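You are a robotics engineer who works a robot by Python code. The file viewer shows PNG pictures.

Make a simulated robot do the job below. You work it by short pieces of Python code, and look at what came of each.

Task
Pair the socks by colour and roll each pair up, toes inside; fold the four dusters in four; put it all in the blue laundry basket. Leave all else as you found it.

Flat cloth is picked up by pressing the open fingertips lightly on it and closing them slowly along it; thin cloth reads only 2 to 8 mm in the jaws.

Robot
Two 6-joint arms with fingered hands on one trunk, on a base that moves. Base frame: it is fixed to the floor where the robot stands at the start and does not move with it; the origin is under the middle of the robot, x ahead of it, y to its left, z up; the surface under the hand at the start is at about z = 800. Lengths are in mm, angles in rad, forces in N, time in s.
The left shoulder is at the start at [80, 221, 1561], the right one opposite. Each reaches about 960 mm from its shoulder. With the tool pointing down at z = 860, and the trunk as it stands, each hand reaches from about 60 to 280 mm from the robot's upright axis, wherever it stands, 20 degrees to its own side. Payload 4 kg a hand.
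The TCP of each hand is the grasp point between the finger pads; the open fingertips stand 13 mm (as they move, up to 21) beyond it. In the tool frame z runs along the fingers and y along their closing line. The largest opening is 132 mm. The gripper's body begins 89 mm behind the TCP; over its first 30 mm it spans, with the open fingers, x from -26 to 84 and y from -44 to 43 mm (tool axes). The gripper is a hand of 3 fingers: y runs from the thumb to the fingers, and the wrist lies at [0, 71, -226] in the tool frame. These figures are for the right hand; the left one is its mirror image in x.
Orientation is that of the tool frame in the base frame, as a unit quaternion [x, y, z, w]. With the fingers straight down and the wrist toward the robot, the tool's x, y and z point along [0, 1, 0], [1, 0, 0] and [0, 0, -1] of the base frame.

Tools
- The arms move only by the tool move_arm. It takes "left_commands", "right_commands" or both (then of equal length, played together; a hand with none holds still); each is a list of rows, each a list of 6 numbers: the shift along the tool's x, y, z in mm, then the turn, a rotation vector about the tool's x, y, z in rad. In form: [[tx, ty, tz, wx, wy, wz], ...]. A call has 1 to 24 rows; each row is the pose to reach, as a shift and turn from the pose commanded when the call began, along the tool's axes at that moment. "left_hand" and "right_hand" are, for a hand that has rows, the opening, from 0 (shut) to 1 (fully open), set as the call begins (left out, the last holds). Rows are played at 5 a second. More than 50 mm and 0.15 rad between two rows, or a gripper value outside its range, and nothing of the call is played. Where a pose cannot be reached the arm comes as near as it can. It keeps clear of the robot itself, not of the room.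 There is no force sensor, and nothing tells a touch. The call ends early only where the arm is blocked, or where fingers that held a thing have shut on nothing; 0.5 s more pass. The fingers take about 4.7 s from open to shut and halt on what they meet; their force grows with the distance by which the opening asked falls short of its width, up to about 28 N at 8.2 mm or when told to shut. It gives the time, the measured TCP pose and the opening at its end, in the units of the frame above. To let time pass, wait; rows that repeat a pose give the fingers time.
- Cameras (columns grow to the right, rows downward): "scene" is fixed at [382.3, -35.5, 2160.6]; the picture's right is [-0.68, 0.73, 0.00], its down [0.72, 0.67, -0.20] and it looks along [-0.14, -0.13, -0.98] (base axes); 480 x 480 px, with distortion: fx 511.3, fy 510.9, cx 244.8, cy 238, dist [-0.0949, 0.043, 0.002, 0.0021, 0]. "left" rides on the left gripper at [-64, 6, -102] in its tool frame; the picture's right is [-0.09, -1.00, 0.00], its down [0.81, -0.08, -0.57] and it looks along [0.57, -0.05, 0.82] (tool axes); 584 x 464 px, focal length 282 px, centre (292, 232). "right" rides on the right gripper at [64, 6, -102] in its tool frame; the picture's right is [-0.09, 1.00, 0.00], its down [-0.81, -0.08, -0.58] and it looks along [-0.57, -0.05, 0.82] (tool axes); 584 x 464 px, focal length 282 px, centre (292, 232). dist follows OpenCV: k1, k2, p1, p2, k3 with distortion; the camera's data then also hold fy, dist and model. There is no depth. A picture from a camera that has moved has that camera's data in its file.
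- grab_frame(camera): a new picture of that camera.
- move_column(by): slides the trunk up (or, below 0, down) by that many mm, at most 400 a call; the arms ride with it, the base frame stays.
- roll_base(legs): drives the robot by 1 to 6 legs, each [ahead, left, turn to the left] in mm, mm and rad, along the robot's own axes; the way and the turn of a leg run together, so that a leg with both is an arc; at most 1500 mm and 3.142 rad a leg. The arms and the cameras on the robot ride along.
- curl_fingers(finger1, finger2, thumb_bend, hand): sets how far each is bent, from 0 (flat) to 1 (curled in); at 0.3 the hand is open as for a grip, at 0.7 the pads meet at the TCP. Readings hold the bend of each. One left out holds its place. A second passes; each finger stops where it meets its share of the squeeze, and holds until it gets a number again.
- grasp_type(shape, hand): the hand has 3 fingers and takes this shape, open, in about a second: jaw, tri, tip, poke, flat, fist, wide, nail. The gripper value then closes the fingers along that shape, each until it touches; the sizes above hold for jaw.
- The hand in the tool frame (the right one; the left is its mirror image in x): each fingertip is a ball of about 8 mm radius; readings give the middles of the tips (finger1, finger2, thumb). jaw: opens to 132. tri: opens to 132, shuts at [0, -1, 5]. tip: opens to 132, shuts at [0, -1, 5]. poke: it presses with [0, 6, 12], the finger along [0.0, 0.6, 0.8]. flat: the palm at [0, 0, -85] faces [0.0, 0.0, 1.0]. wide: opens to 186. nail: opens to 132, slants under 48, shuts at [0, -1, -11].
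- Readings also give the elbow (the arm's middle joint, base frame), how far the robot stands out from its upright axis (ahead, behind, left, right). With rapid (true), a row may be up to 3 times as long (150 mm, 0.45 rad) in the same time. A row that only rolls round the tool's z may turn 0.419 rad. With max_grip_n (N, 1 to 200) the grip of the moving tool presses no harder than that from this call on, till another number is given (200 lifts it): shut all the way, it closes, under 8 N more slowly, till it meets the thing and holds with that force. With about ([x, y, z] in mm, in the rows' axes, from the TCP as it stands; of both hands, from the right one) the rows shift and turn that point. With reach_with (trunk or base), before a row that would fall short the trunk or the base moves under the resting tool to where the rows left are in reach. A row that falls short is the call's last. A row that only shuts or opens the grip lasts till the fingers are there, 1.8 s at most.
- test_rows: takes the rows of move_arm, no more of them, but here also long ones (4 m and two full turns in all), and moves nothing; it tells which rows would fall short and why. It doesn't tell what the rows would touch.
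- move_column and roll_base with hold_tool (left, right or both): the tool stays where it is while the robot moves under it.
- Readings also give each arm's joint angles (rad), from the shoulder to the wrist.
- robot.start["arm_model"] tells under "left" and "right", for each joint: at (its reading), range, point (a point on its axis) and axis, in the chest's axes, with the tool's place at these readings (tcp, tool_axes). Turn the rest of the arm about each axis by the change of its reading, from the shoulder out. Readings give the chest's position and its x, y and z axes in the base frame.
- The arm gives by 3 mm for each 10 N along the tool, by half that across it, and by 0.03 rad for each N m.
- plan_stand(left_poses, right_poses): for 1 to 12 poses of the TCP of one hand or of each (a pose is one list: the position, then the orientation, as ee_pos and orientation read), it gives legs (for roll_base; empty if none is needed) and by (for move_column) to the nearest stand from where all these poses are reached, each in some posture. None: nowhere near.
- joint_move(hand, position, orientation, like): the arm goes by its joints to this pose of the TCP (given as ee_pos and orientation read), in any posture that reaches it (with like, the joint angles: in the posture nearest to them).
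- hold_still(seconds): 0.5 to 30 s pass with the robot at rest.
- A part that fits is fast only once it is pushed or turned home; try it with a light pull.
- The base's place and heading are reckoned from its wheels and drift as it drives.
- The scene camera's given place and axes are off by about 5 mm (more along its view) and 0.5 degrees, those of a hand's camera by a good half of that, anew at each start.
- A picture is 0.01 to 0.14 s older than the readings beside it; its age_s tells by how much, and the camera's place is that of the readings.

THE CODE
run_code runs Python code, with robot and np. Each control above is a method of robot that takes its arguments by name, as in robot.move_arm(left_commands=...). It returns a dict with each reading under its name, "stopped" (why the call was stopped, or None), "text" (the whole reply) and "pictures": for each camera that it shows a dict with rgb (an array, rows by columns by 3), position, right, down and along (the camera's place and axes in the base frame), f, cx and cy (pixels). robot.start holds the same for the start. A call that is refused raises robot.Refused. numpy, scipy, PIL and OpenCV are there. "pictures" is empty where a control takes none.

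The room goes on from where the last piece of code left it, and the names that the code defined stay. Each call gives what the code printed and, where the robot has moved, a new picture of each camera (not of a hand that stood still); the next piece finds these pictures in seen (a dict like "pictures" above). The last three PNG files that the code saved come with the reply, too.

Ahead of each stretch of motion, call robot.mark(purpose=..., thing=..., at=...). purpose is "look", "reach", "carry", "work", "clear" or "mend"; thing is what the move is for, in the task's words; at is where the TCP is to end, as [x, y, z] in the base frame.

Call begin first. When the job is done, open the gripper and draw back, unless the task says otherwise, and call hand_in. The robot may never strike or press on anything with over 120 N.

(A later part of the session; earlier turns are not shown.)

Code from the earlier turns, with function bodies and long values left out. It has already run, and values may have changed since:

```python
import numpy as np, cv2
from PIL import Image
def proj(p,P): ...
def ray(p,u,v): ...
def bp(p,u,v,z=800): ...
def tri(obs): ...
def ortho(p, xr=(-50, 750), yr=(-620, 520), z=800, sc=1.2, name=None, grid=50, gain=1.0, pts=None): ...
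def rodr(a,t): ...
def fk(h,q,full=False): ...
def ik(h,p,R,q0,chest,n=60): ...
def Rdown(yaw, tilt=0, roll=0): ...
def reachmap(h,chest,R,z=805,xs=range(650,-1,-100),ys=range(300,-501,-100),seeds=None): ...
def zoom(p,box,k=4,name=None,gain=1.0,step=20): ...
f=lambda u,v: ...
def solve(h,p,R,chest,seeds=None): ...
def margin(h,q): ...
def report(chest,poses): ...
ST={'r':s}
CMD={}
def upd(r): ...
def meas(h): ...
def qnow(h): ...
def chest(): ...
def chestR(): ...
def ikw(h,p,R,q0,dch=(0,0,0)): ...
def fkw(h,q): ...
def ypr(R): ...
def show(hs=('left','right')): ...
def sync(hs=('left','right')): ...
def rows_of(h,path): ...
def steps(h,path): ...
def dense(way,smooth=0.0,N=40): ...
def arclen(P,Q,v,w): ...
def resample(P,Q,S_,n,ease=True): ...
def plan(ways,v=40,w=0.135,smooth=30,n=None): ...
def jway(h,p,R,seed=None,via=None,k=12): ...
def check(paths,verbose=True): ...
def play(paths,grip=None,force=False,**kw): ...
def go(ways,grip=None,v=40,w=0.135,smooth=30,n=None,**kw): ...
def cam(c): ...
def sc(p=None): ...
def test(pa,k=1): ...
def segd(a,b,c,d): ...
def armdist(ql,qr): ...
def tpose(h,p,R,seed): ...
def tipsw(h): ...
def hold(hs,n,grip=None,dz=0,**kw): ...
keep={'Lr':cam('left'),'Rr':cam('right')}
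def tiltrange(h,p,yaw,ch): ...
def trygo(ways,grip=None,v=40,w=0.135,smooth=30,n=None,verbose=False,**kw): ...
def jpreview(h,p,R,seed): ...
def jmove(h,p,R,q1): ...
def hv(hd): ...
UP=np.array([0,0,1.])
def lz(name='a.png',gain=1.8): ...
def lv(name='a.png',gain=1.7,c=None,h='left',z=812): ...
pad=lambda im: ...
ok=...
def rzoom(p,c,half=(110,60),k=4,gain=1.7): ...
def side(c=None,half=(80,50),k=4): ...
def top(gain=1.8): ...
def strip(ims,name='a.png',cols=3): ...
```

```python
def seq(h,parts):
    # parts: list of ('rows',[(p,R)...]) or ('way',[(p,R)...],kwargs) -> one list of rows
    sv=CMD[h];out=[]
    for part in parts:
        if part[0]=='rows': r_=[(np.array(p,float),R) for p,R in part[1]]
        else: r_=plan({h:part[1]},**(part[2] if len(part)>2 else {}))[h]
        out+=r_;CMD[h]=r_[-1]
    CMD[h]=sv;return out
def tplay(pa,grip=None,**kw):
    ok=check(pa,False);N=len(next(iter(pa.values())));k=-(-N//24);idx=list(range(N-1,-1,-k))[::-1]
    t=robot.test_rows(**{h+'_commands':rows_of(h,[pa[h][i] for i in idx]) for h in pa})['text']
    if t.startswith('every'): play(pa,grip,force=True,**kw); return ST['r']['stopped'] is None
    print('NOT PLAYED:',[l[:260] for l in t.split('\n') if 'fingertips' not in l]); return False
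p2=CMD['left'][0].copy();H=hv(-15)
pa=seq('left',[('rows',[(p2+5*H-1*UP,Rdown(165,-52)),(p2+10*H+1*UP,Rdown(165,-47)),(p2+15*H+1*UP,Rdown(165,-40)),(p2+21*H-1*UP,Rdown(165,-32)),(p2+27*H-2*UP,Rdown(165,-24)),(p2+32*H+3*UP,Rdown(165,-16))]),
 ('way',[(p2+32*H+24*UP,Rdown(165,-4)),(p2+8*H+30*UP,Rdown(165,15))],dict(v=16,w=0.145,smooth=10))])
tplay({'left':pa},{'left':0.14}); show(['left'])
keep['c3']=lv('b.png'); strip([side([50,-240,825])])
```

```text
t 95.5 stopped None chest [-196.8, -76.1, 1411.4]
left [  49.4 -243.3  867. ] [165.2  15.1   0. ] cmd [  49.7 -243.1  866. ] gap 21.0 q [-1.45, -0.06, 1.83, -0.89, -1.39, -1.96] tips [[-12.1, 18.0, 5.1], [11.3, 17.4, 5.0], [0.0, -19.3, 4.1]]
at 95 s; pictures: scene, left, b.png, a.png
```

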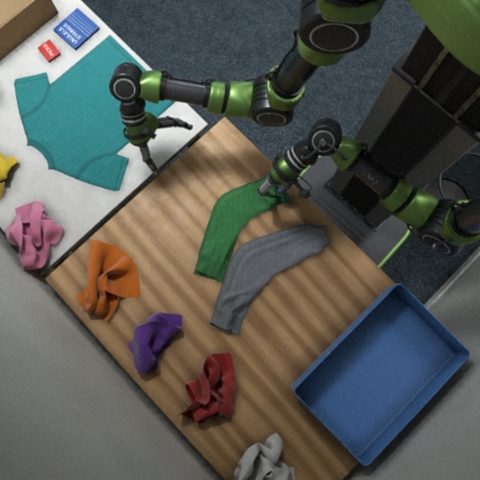

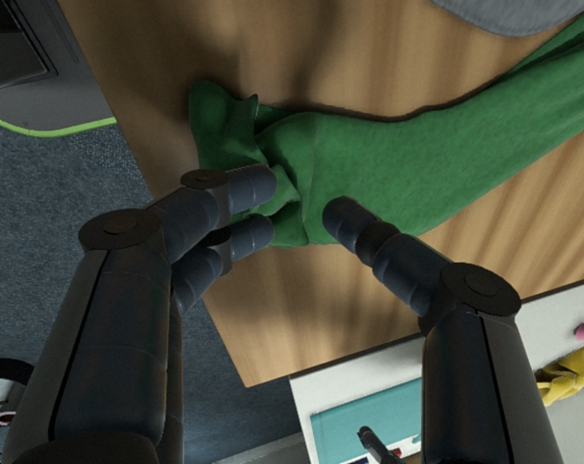

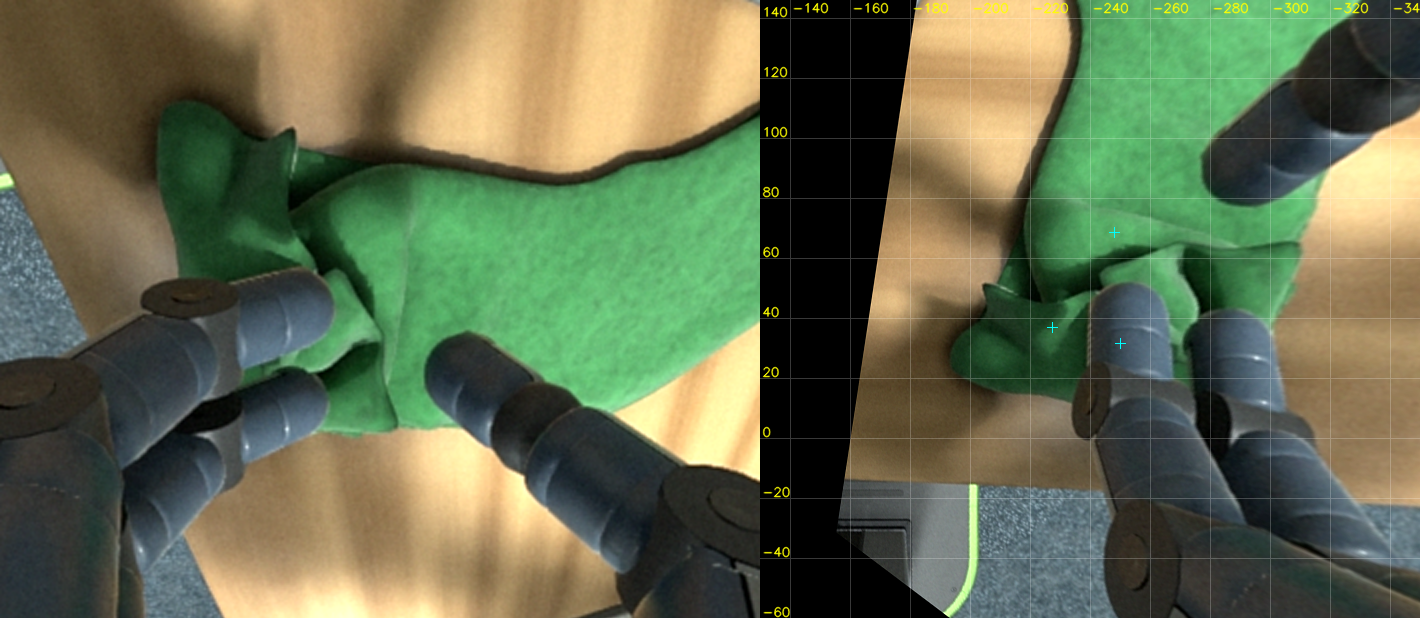

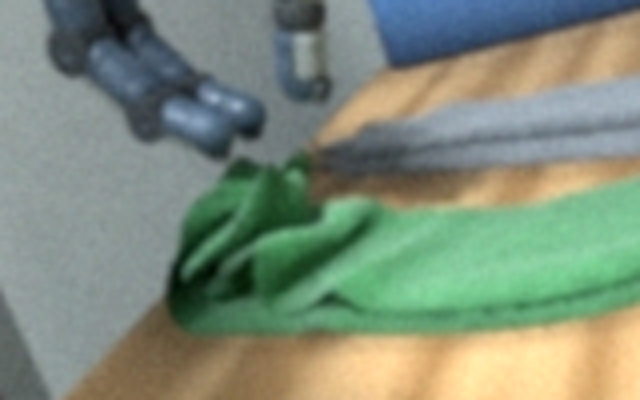

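```python
def fromF(F,hd,th,g):
    R=Rdown(hd+180,th); return np.array(F,float)-R@np.array([0,g/2+8,5.]),R
def gripcore(rear,hd,g0=42,g1=6,th=40,scoop=10,zf=809.5,maxn=10,h='left',ims=None):
    # rear: (x,y) of the bundle's rear edge at its middle
    H=hv(hd);F0=np.r_[rear,zf]-14*H
    p0,R0=fromF(F0,hd,th,g0)
    pc=CMD[h][0]
    mid=p0-6*H+UP*max(22,min(45,pc[2]-p0[2]))
    ok=trygo({h:[(mid,Rdown(hd+180,th-8)),(p0,R0)]},grip={h:g0/132},v=18,w=0.14,smooth=14)
    if not ok: return False
    if ims is not None: ims.append(side())
    n=int(np.ceil((g0-g1)/5.6))
    rows=[fromF(F0+(14+scoop)*H*(i+1)/n,hd,th,g0+(g1-g0)*(i+1)/n) for i in range(n)]
    return tplay({h:rows},{h:0},max_grip_n=maxn)
ims=[]
ok=gripcore([12,-243],-13,ims=ims); show(['left']); ims+=[side(),top()]
strip(ims)
```

```text
t 99.2 stopped None chest [-197.1, -75.9, 1411.4]
left [  26.4 -246.4  821.3] [ 1.669e+02  3.980e+01 -1.000e-01] cmd [  26.8 -246.4  820.4] gap 0.0 q [-1.71, -0.06, 1.48, -1.41, -1.47, -1.44] tips [[-11.1, 6.6, 7.4], [12.0, 10.0, 6.1], [-0.4, -11.3, 4.9]]
at 99 s; pictures: scene, left, a.png
```

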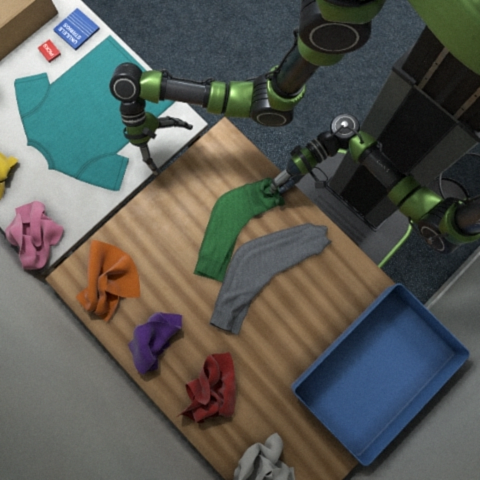

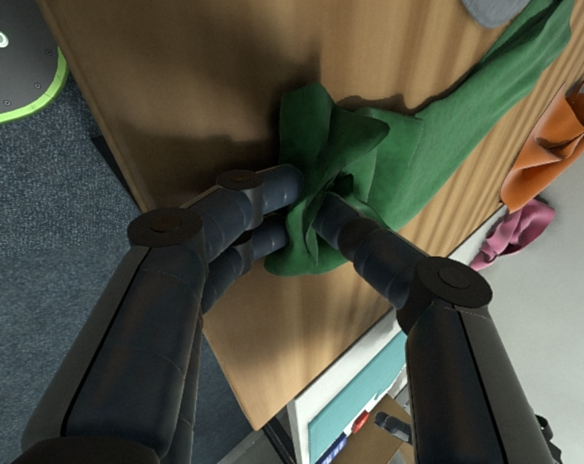

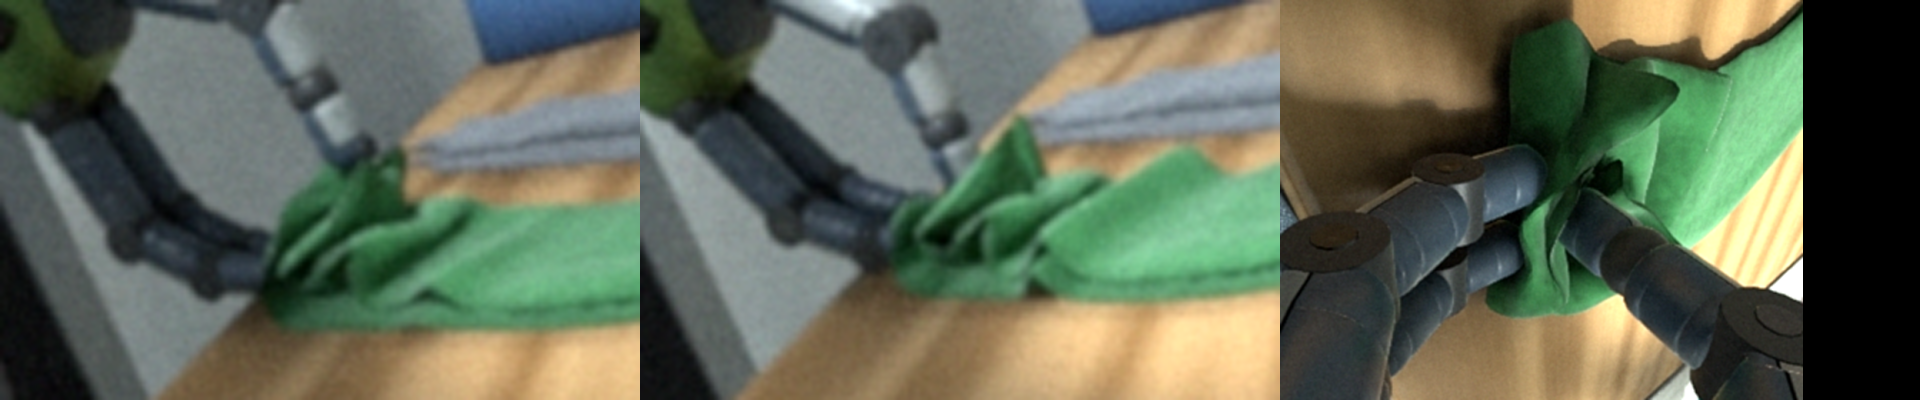

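```python
def turncore(hd,fwd=22,lift=26,zend=838,th1=-54,hd1=None,back=4,h='left'):
    p1=CMD[h][0].copy();th0=ypr(CMD[h][1])[1];hd1=hd if hd1 is None else hd1;H=hv(hd);H1=hv(hd1)
    ways=[]
    for f,dx,z in ((0.2,-back,p1[2]+lift*0.65),(0.45,-back+0.15*fwd,p1[2]+lift),(0.72,0.55*fwd,max(p1[2]+lift,zend+4)),(1,fwd,zend)):
        ways.append((np.r_[(p1+dx*(H if dx<0 else H1))[:2],z],Rdown(hd+(hd1-hd)*f+180,th0+(th1-th0)*f)))
    return trygo({h:ways},v=14,w=0.148,smooth=10)
ims=[]
turncore(-13,fwd=24,lift=28,zend=840,back=8); show(['left']); ims+=[side(),top()]
strip(ims)
```

```text
t 103.0 stopped None chest [-196.1, -76.4, 1411.4]
left [  50.1 -251.4  840.8] [167.  -53.9   0.3] cmd [  50.2 -251.8  840. ] gap 0.0 q [-0.95, 0.41, 1.13, 0.16, -1.71, -2.4] tips [[-12.6, 5.3, 6.9], [12.0, 7.8, 5.6], [0.2, -10.7, 2.9]]
at 103 s; pictures: scene, left, a.png
```

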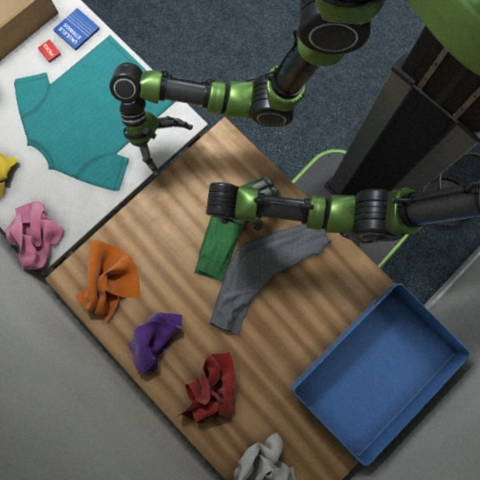

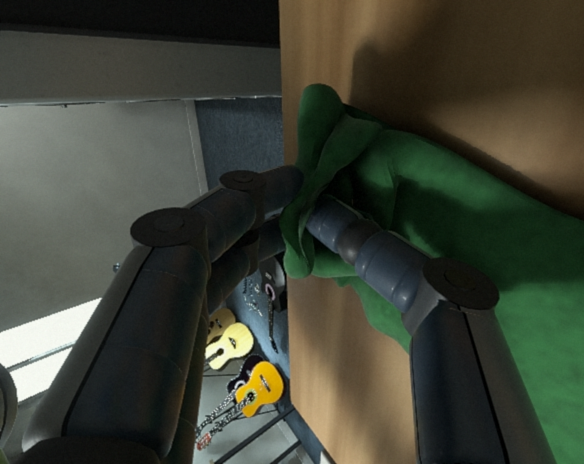

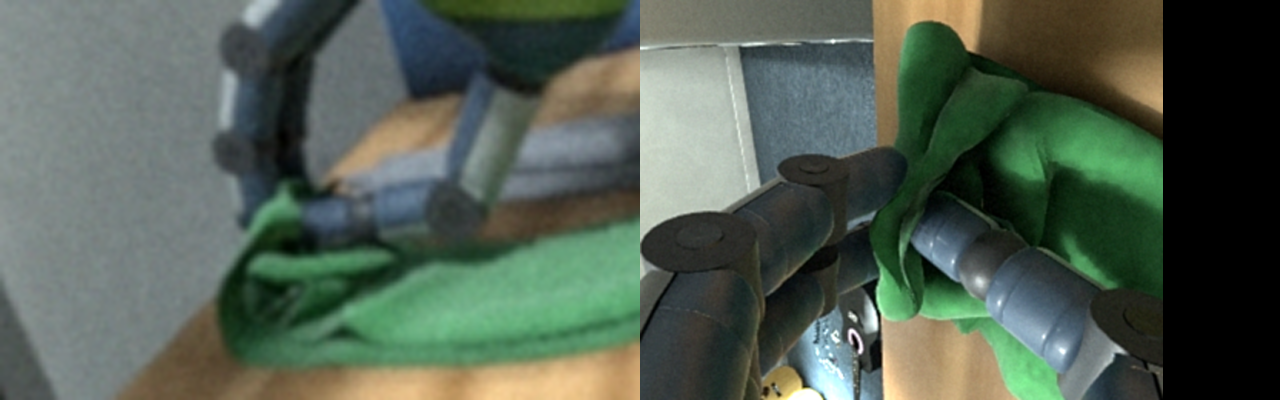

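```python
def release(hd,g=0.16,fw=30,dz=0,back=24,up=32,thh=15,h='left'):
    p2=CMD[h][0].copy();H=hv(hd);t0=ypr(CMD[h][1])[1];Y=hd+180
    rows=[(p2+fw*a*H+(b+dz*a)*UP,Rdown(Y,t0+c)) for a,b,c in ((.16,-1,2),(.32,1,7),(.48,1,14),(.66,-1,22),(.85,-2,30),(1,3,38))]
    pa=seq(h,[('rows',rows),('way',[(p2+fw*H+(up*0.8+dz)*UP,Rdown(Y,t0+50)),(p2+(fw-back)*H+(up+dz)*UP,Rdown(Y,thh))],dict(v=16,w=0.145,smooth=10))])
    return tplay({h:pa},{h:g})
p2=CMD['left'][0].copy();H=hv(-13)
trygo({'left':[(p2+14*H+2*UP,Rdown(167,-56)),(p2+28*H-2*UP,Rdown(167,-56))]},v=12,smooth=6)
ims=[side(),top()]
release(-13,fw=20); show(['left']); ims+=[side([75,-250,825])]
keep['c4']=lv('b.png',z=818); strip(ims)
```

```text
t 106.9 stopped None chest [-196.8, -76.0, 1411.4]
left [  73.8 -257.   871.1] [167.1  14.9  -0. ] cmd [  73.6 -257.2  870. ] gap 22.5 q [-1.39, 0.0, 1.78, -0.87, -1.38, -1.98] tips [[-12.7, 18.8, 4.8], [12.1, 18.8, 5.2], [0.6, -20.0, 4.5]]
at 107 s; pictures: scene, left, b.png, a.png
```

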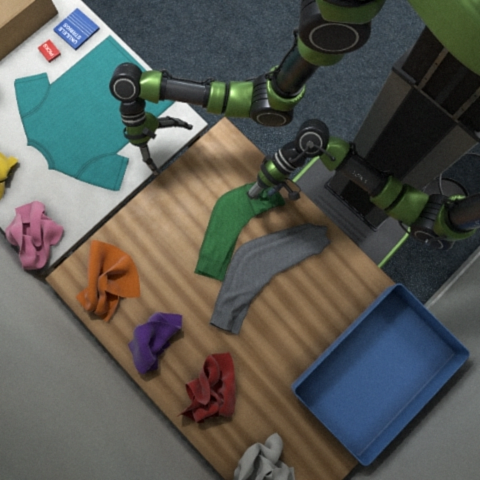

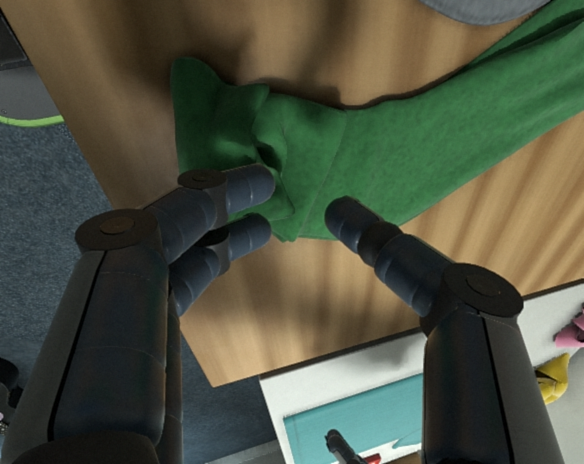

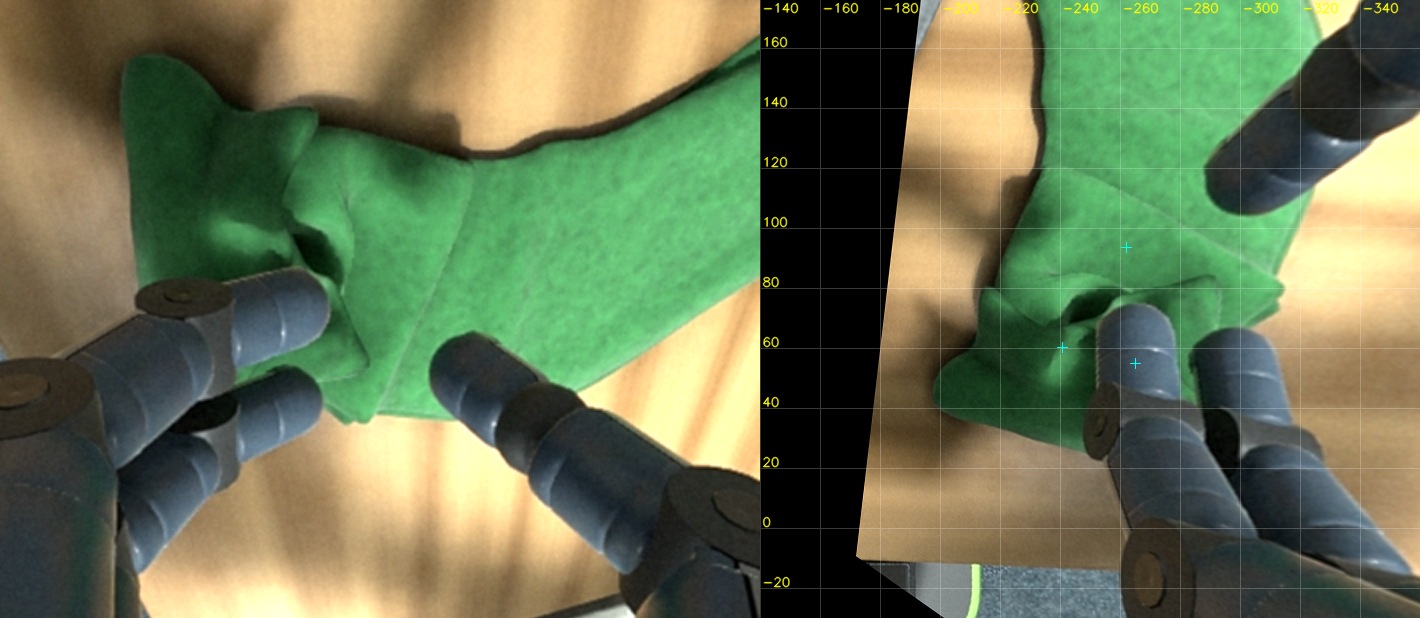

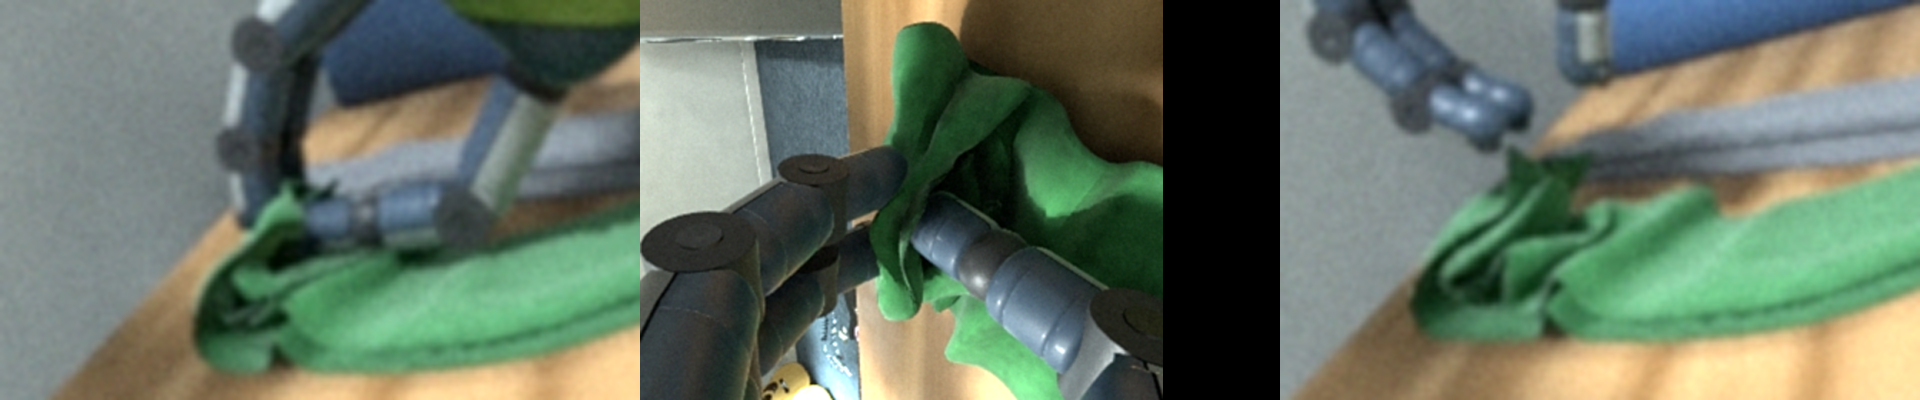

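```python
ims=[]
ok=gripcore([33,-249],-13,g0=34,th=32,scoop=2,ims=ims); ims+=[side()]
p1=CMD['left'][0].copy();H=hv(-13)
trygo({'left':[(p1+UP*22+2*H,Rdown(167,20)),(p1+UP*48+10*H,Rdown(167,0)),(p1+UP*62+22*H,Rdown(167,-18))]},v=16,w=0.148,smooth=12); show(['left']); ims+=[side([50,-250,845]),top()]
strip(ims,cols=2)
```

```text
t 113.1 stopped None chest [-196.4, -76.3, 1411.4]
left [  62.5 -255.8  881.7] [ 1.672e+02 -1.800e+01  1.000e-01] cmd [  62.9 -255.9  881.6] gap 0.0 q [-1.14, 0.18, 1.71, -0.3, -1.64, -2.28] tips [[-11.1, 6.4, 6.9], [11.8, 6.2, 6.8], [0.7, -13.8, 5.8]]
at 113 s; pictures: scene, left, a.png
```

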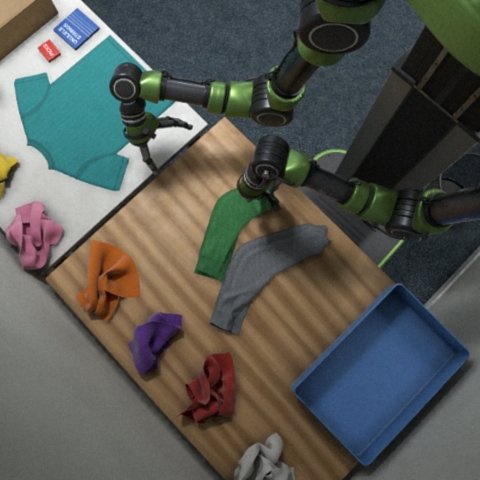

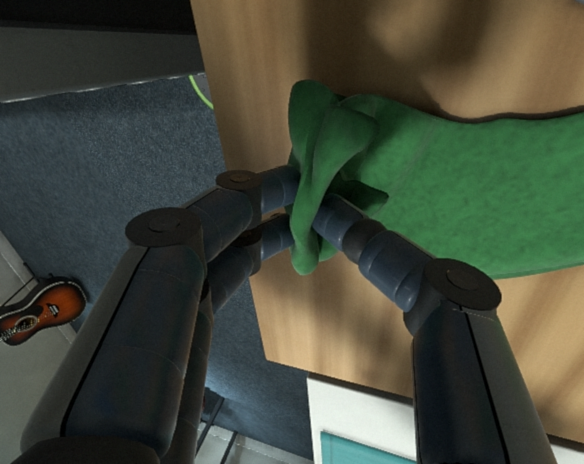

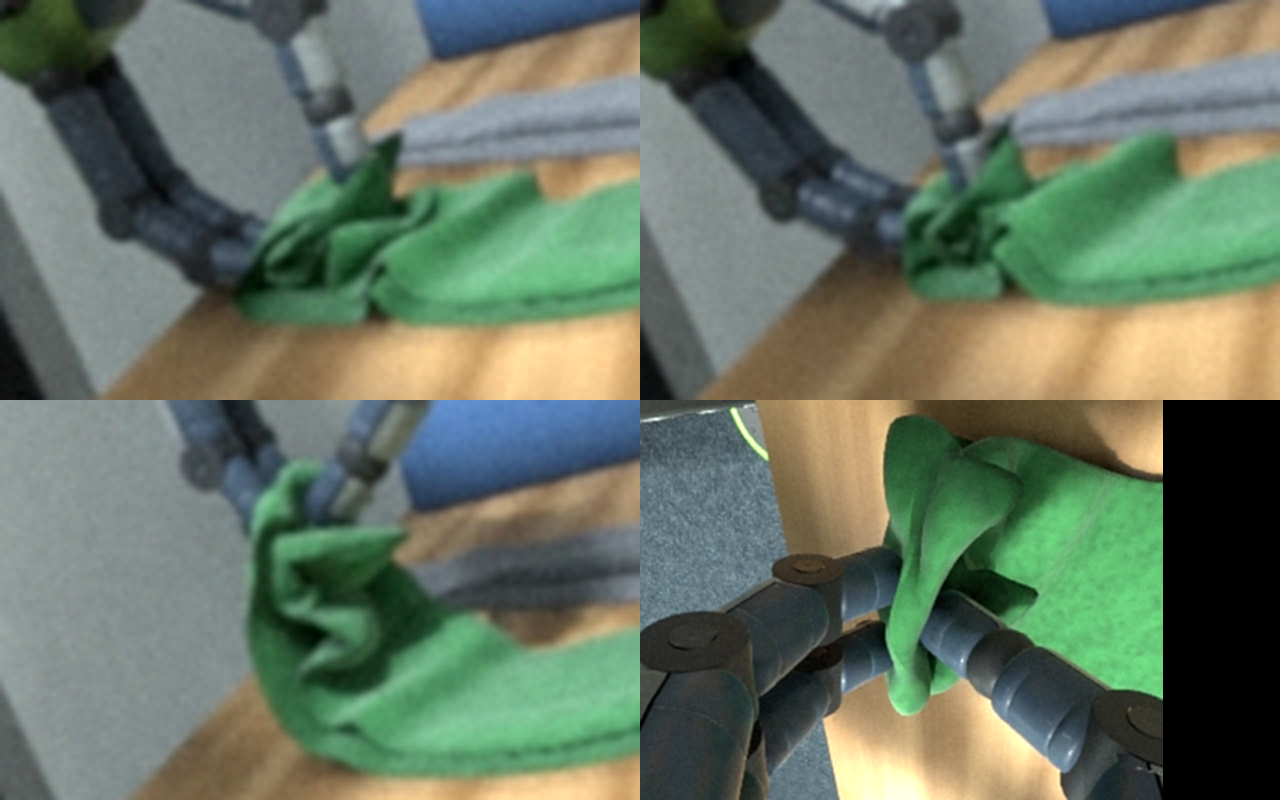

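```python
p1=CMD['left'][0].copy();H=hv(-10)
trygo({'left':[(p1+22*H-6*UP,Rdown(169,-35)),(p1+40*H-22*UP,Rdown(170,-48)),(p1+52*H-42*UP,Rdown(171,-56))]},v=13,w=0.148,smooth=12); show(['left']); ims=[side([95,-255,835]),top()]
strip(ims,cols=2)
```

```text
t 115.3 stopped None chest [-195.8, -76.6, 1411.4]
left [ 114.3 -264.6  840.2] [171.4 -55.9  -0.3] cmd [ 114.1 -264.9  839.6] gap 0.0 q [-0.85, 0.6, 0.8, 0.18, -1.61, -2.45] tips [[-11.1, 6.4, 6.9], [11.8, 6.2, 6.8], [0.0, -13.4, 4.3]]
at 115 s; pictures: scene, left, a.png
```

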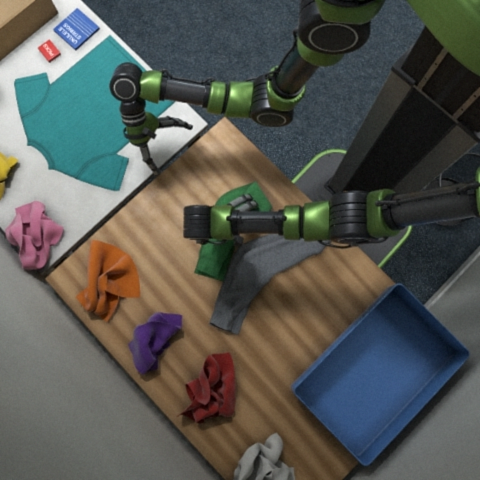

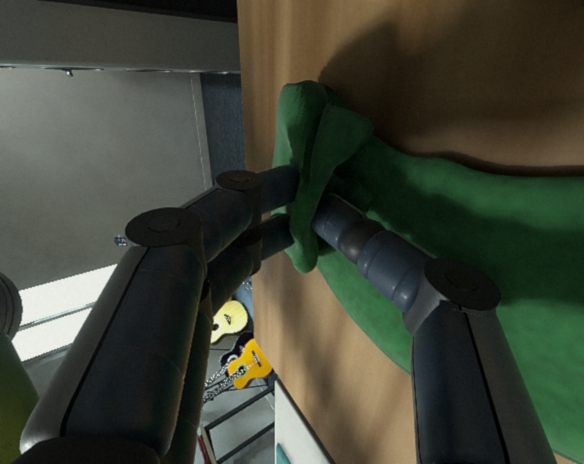

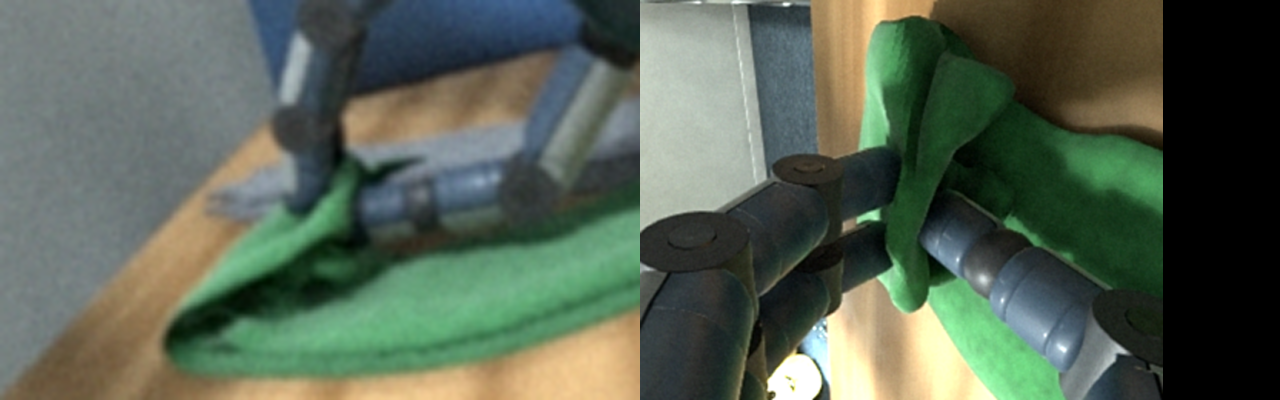

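```python
p2=CMD['left'][0].copy();H=hv(-9)
pa=seq('left',[('rows',[(p2-5*H-1*UP,Rdown(171,-52)),(p2-9*H-2*UP,Rdown(171,-45)),(p2-11*H-2*UP,Rdown(171,-37)),(p2-10*H-1*UP,Rdown(171,-29)),(p2-6*H+4*UP,Rdown(171,-21)),(p2-3*H+14*UP,Rdown(171,-13))]),
 ('way',[(p2-8*H+30*UP,Rdown(171,0)),(p2-45*H+34*UP,Rdown(171,20))],dict(v=16,w=0.145,smooth=10))])
tplay({'left':pa},{'left':0.2}); show(['left'])
keep['c5']=lv('b.png',z=815); strip([side([85,-255,825])])
```

```text
t 119.4 stopped None chest [-196.7, -76.1, 1411.4]
left [  70.1 -257.9  874.6] [1.712e+02 2.010e+01 1.000e-01] cmd [  69.7 -257.9  873.6] gap 26.5 q [-1.45, 0.0, 1.75, -1.0, -1.43, -1.87] tips [[-11.2, 21.4, 4.4], [12.4, 21.5, 5.6], [0.3, -22.3, 3.6]]
at 119 s; pictures: scene, left, b.png, a.png
```

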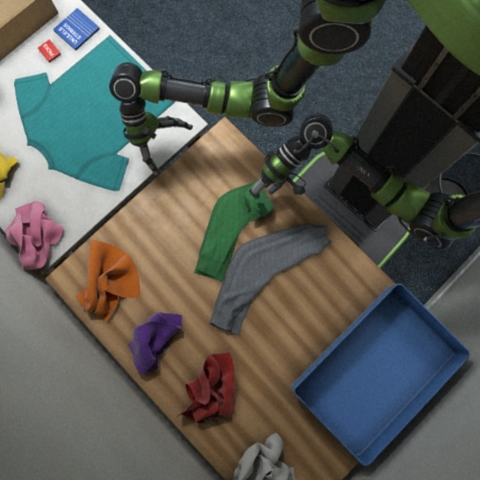

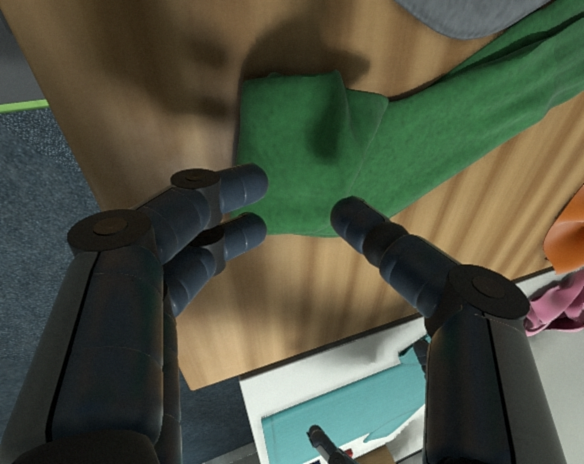

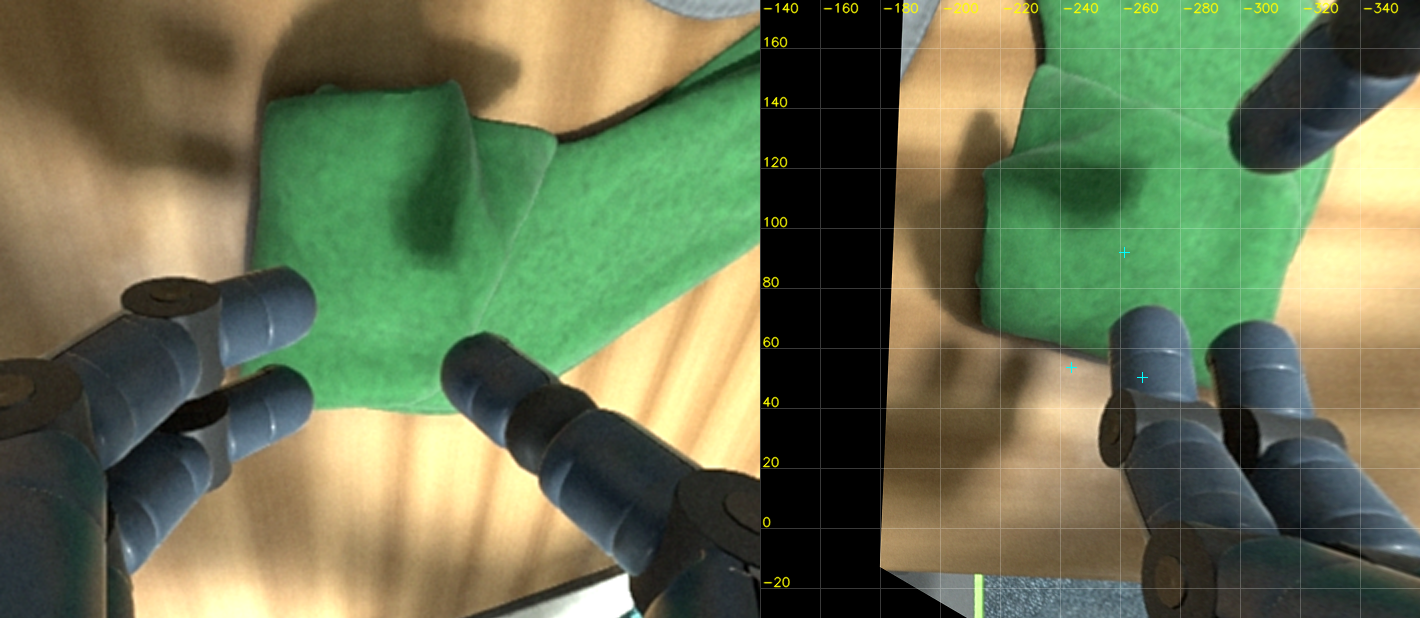

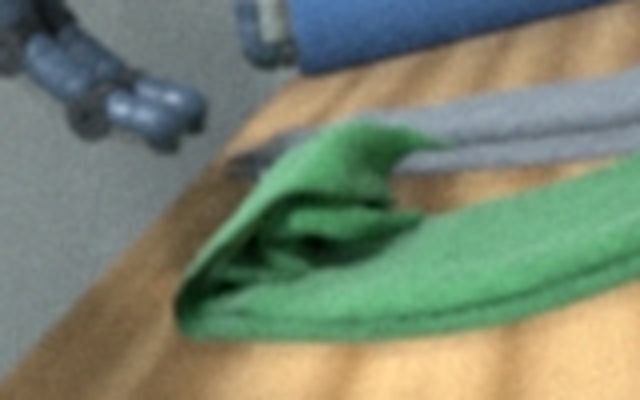

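```python
def gripcore(rear,hd,g0=30,g1=6,th=32,scoop=0,zf=809.5,h='left',ims=None,behind=12):
    H=hv(hd);F0=np.r_[rear,zf]-behind*H
    p0,R0=fromF(F0,hd,th,g0)
    pc=CMD[h][0]
    mid=p0-8*H+UP*max(20,min(30,pc[2]-p0[2]))
    ok=trygo({h:[(mid,Rdown(hd+180,th-4)),(p0,R0)]},grip={h:g0/132},v=18,w=0.14,smooth=14)
    if not ok: return False
    if ims is not None: ims.append(side())
    n=int(np.ceil((g0-g1)/5.6))
    rows=[fromF(F0+(behind+scoop)*H*(i+1)/n,hd,th,g0+(g1-g0)*(i+1)/n) for i in range(n)]
    return tplay({h:rows},{h:g1/132})
ims=[]
ok=gripcore([56,-260],-12,g0=28,g1=5,ims=ims); show(['left']); ims+=[side()]
p1=CMD['left'][0].copy();H=hv(-10)
trygo({'left':[(p1+UP*24+5*H,Rdown(169,18)),(p1+UP*48+20*H,Rdown(170,-2)),(p1+UP*60+48*H,Rdown(171,-25))]},v=16,w=0.148,smooth=12); show(['left']); ims+=[side([95,-260,845]),top()]
strip(ims,cols=2)
```

```text
t 122.9 stopped None chest [-197.0, -76.0, 1411.4]
left [  61.6 -260.9  819.7] [ 1.68e+02  3.18e+01 -1.00e-01] cmd [  62.1 -261.3  819.3] gap 6.5 q [-1.56, -0.02, 1.52, -1.26, -1.34, -1.57] tips [[-12.1, 9.0, 3.4], [12.3, 8.4, 3.7], [0.0, -8.3, 2.0]]
t 125.2 stopped None chest [-196.2, -76.3, 1411.4]
left [ 109.5 -269.3  880.3] [ 1.71e+02 -2.52e+01 -1.00e-01] cmd [ 109.4 -269.6  879.3] gap 2.5 q [-1.02, 0.31, 1.51, -0.2, -1.65, -2.31] tips [[-11.2, 9.8, 5.0], [11.6, 8.1, 5.1], [0.2, -10.2, 4.4]]
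at 125 s; pictures: scene, left, a.png
```

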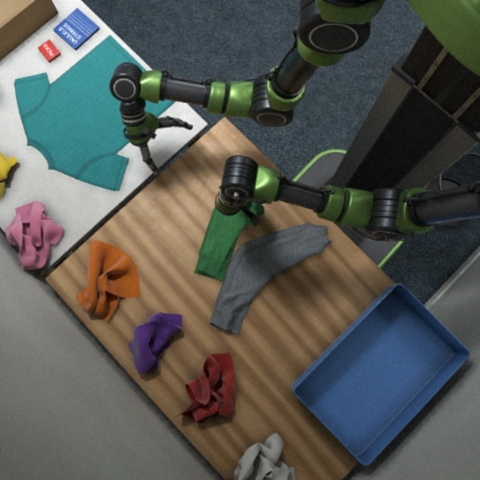

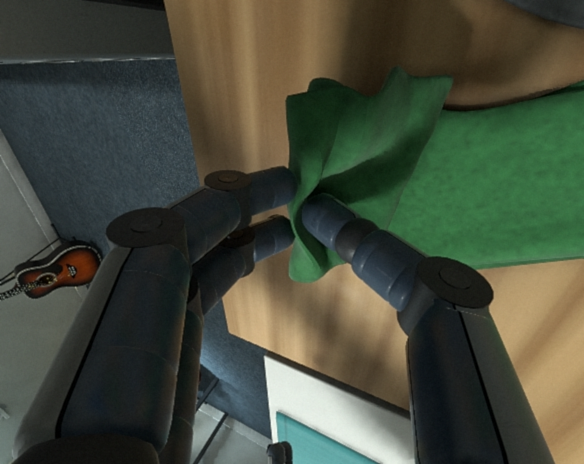

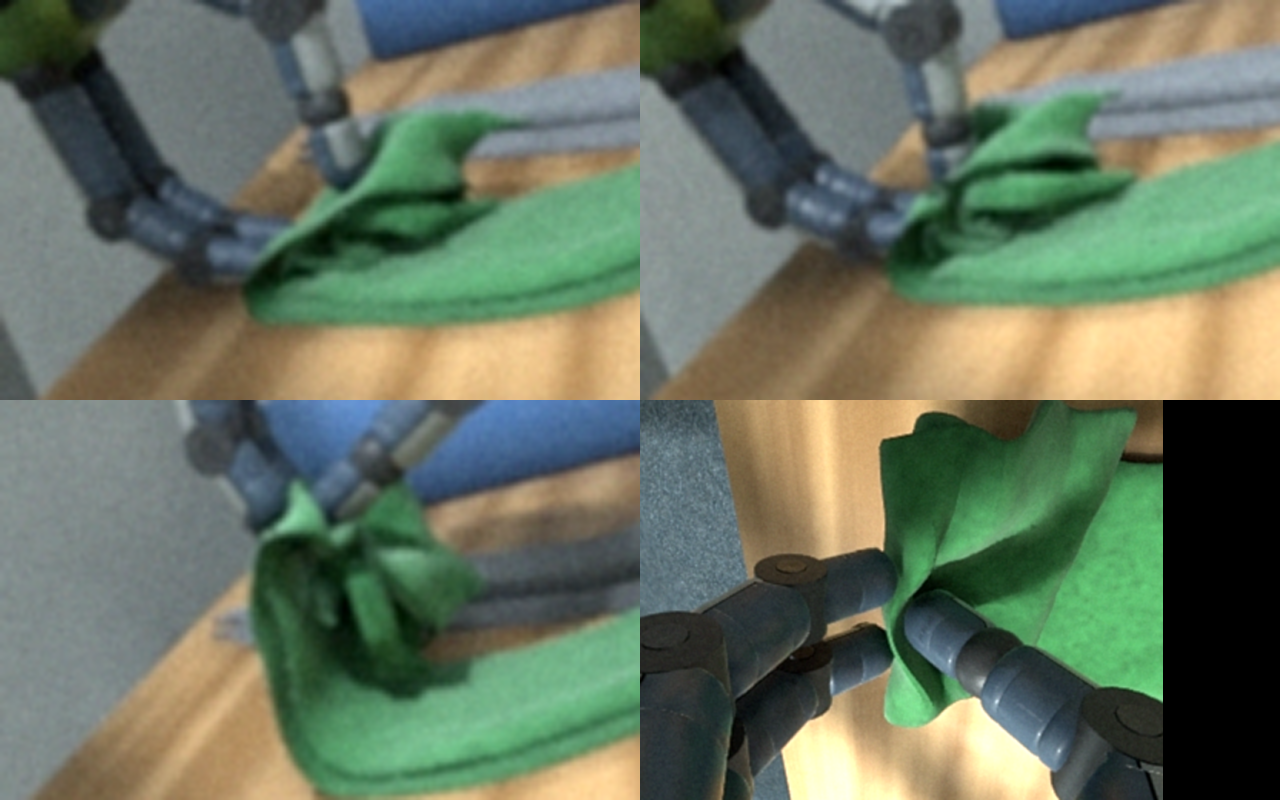

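```python
H=hv(-9)
trygo({'left':[([100,-268,878],Rdown(171,-48)),([96,-267,868],Rdown(171,-64))]},v=13,w=0.148,smooth=8); show(['left']); ims=[side([95,-260,845]),top()]
trygo({'left':[([112,-270,858],Rdown(171,-64)),([128,-272,850],Rdown(171,-62)),([138,-274,845],Rdown(171,-58))]},v=11,w=0.148,smooth=8); show(['left']); ims+=[side([115,-260,835]),top()]
strip(ims,cols=2)
```

```text
t 127.1 stopped None chest [-195.7, -76.7, 1411.4]
left [  95.9 -266.7  868.7] [ 1.712e+02 -6.420e+01 -1.000e-01] cmd [  96. -267.  868.] gap 5.8 q [-0.85, 0.63, 0.76, 0.27, -1.71, -2.45] tips [[-11.8, 10.4, 5.7], [12.0, 11.1, 4.9], [-0.3, -12.0, 4.9]]
t 128.9 stopped None chest [-195.5, -76.8, 1411.4]
left [ 138.1 -274.5  845.6] [ 1.712e+02 -5.840e+01 -1.000e-01] cmd [ 138. -274.  845.] gap 5.8 q [-0.82, 0.77, 0.48, 0.2, -1.5, -2.51] tips [[-11.8, 10.4, 5.7], [12.0, 11.1, 4.9], [-0.3, -12.0, 4.9]]
at 129 s; pictures: scene, left, a.png
```

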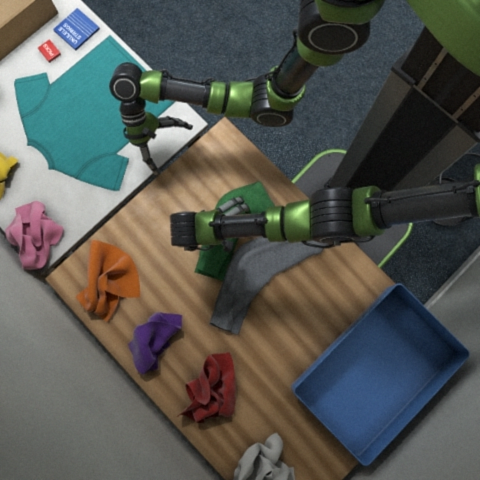

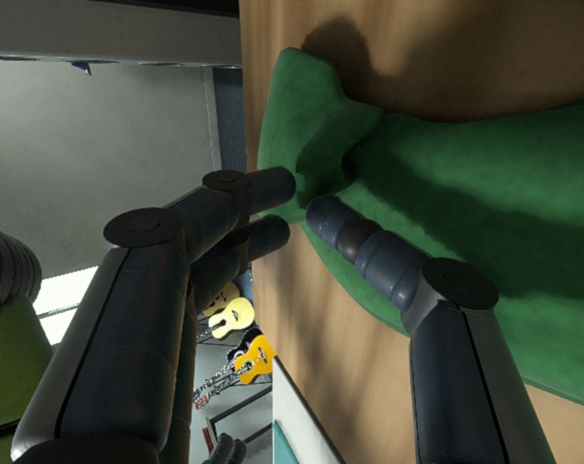

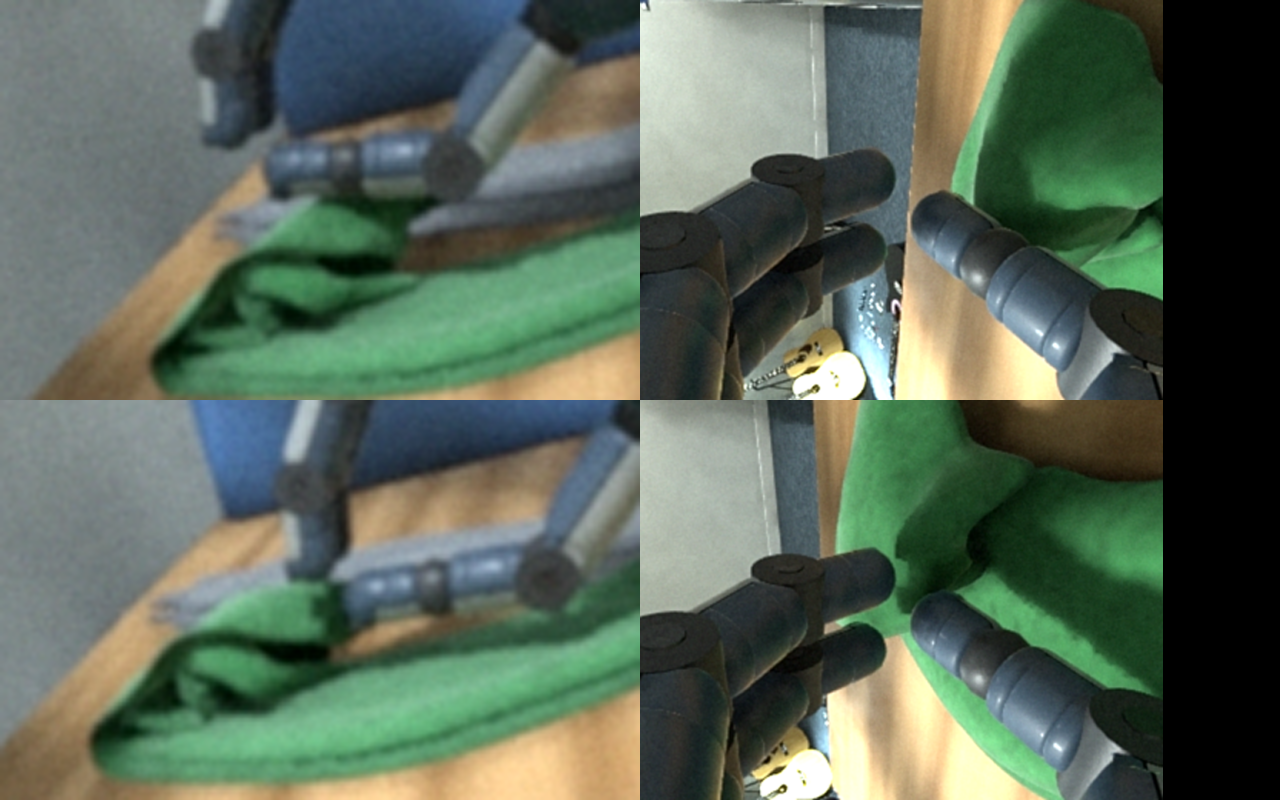

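```python
def fromT(T,hd,th,g):
    R=Rdown(hd+180,th); return np.array(T,float)-R@np.array([0,-g/2-9,4.]),R
robot.mark(purpose='mend',thing='green socks, tuck the toes',at=[100,-268,845])
T0=tipsw('left')[2];print(T0);H=hv(-9)
rows=[]
for i,(dx,z) in enumerate([(1,830),(1,826),(0,822.5),(-4,821.5),(-10,821.5),(-17,821.5),(-24,821.5),(-30,821.5)]):
    rows.append(fromT(np.r_[(T0+dx*H)[:2],z],-9,max(-58+4*(i+1),-58) if i<3 else -46,min(42,6+5.6*(i+0.3))))
tplay({'left':rows},{'left':42/132}); show(['left']); print(tipsw('left'))
strip([side([100,-260,835]),top()],cols=2)
```

```text
[ 140.23617691 -274.51500995  832.81186007]
t 131.3 stopped None chest [-195.9, -76.6, 1411.4]
left [  92.9 -266.6  846.9] [171.1 -46.2   0. ] cmd [  92.9 -267.   845.9] gap 42.2 q [-0.92, 0.44, 1.15, 0.08, -1.66, -2.37] tips [[-12.4, 28.8, 4.8], [11.0, 29.8, 4.7], [-0.6, -30.0, 4.1]]
[array([  71.69814166, -250.72586452,  864.35660408]), array([  67.46379303, -273.74785177,  865.14931752]), array([ 110.59010234, -268.76601756,  822.41452171])]
at 131 s; pictures: scene, left, a.png
```

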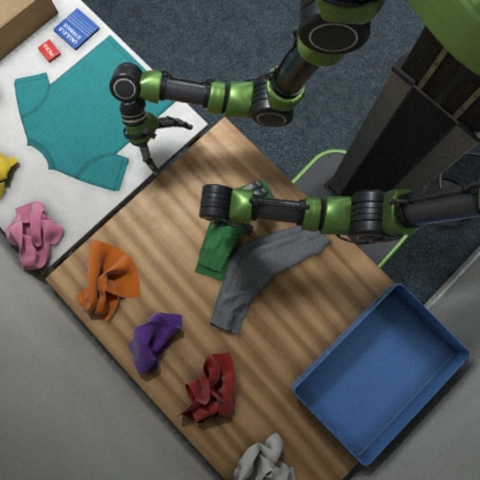

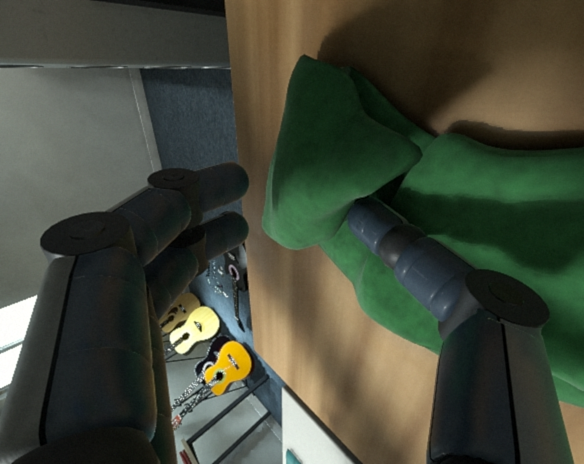

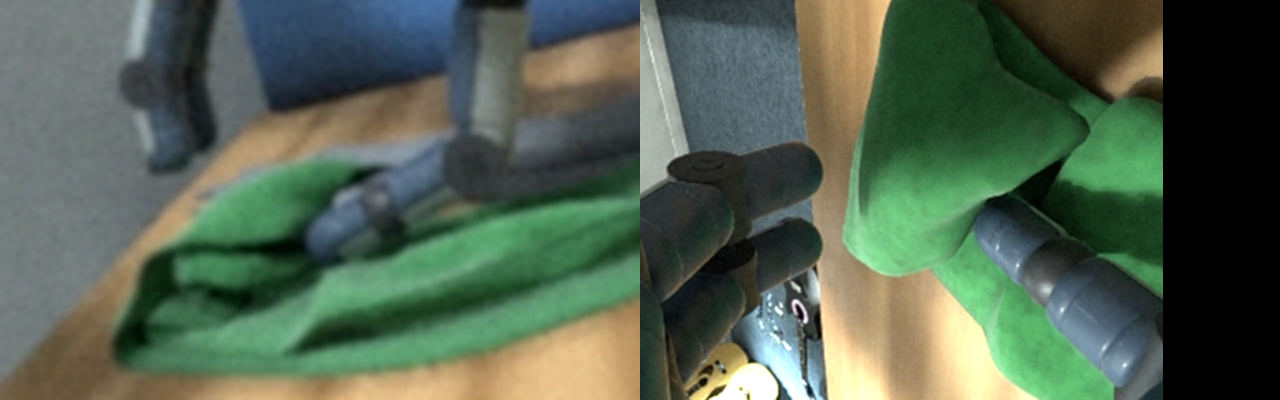

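```python
robot.mark(purpose='work',thing='green socks, roll from the toes',at=[85,-266,845])
T0=np.r_[tipsw('left')[2][:2],822.5];H=hv(-9)
rows=[fromT(T0,-9,-46+56*(i+1)/7,min(62,42+5.6*(i+0.5))) for i in range(7)]
tplay({'left':rows},{'left':62/132}); show(['left']); print(tipsw('left'))
ims=[side([85,-260,835]),top()]
F0=(tipsw('left')[0]+tipsw('left')[1])/2
rows=[fromF(np.r_[(F0+22*H*(i+1)/9)[:2],809.5],-9,10+14*(i+1)/9,62-50*(i+1)/9) for i in range(9)]
tplay({'left':rows},{'left':12/132}); show(['left']); print(tipsw('left'))
ims+=[side([85,-260,835]),top()]
strip(ims,cols=2)
```

```text
t 133.4 stopped None chest [-197.0, -75.8, 1411.4]
left [  70.7 -262.2  820.6] [170.8  10.1   0. ] cmd [  71.  -262.5  819.5] gap 61.5 q [-1.37, 0.04, 1.62, -0.83, -1.35, -1.88] tips [[-12.3, 38.7, 5.4], [11.8, 39.4, 5.5], [0.1, -40.2, 4.3]]
[array([  35.98743326, -244.12016611,  808.50465721]), array([  31.47265304, -267.80303535,  808.28451198]), array([ 110.49731455, -268.74457011,  823.40755353])]
t 135.8 stopped None chest [-196.9, -76.1, 1411.4]
left [  65.7 -261.2  820.5] [170.8  23.9   0. ] cmd [  66.1 -261.1  819.8] gap 13.0 q [-1.49, 0.01, 1.56, -1.1, -1.36, -1.68] tips [[-11.3, 12.8, 3.7], [10.9, 12.9, 4.4], [-0.4, -12.7, 2.9]]
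[array([  57.4384222 , -248.41838822,  811.92114619]), array([  54.07415094, -270.36329907,  811.25588923]), array([  78.38471139, -262.85030968,  822.99691309])]
at 136 s; pictures: scene, left, a.png
```

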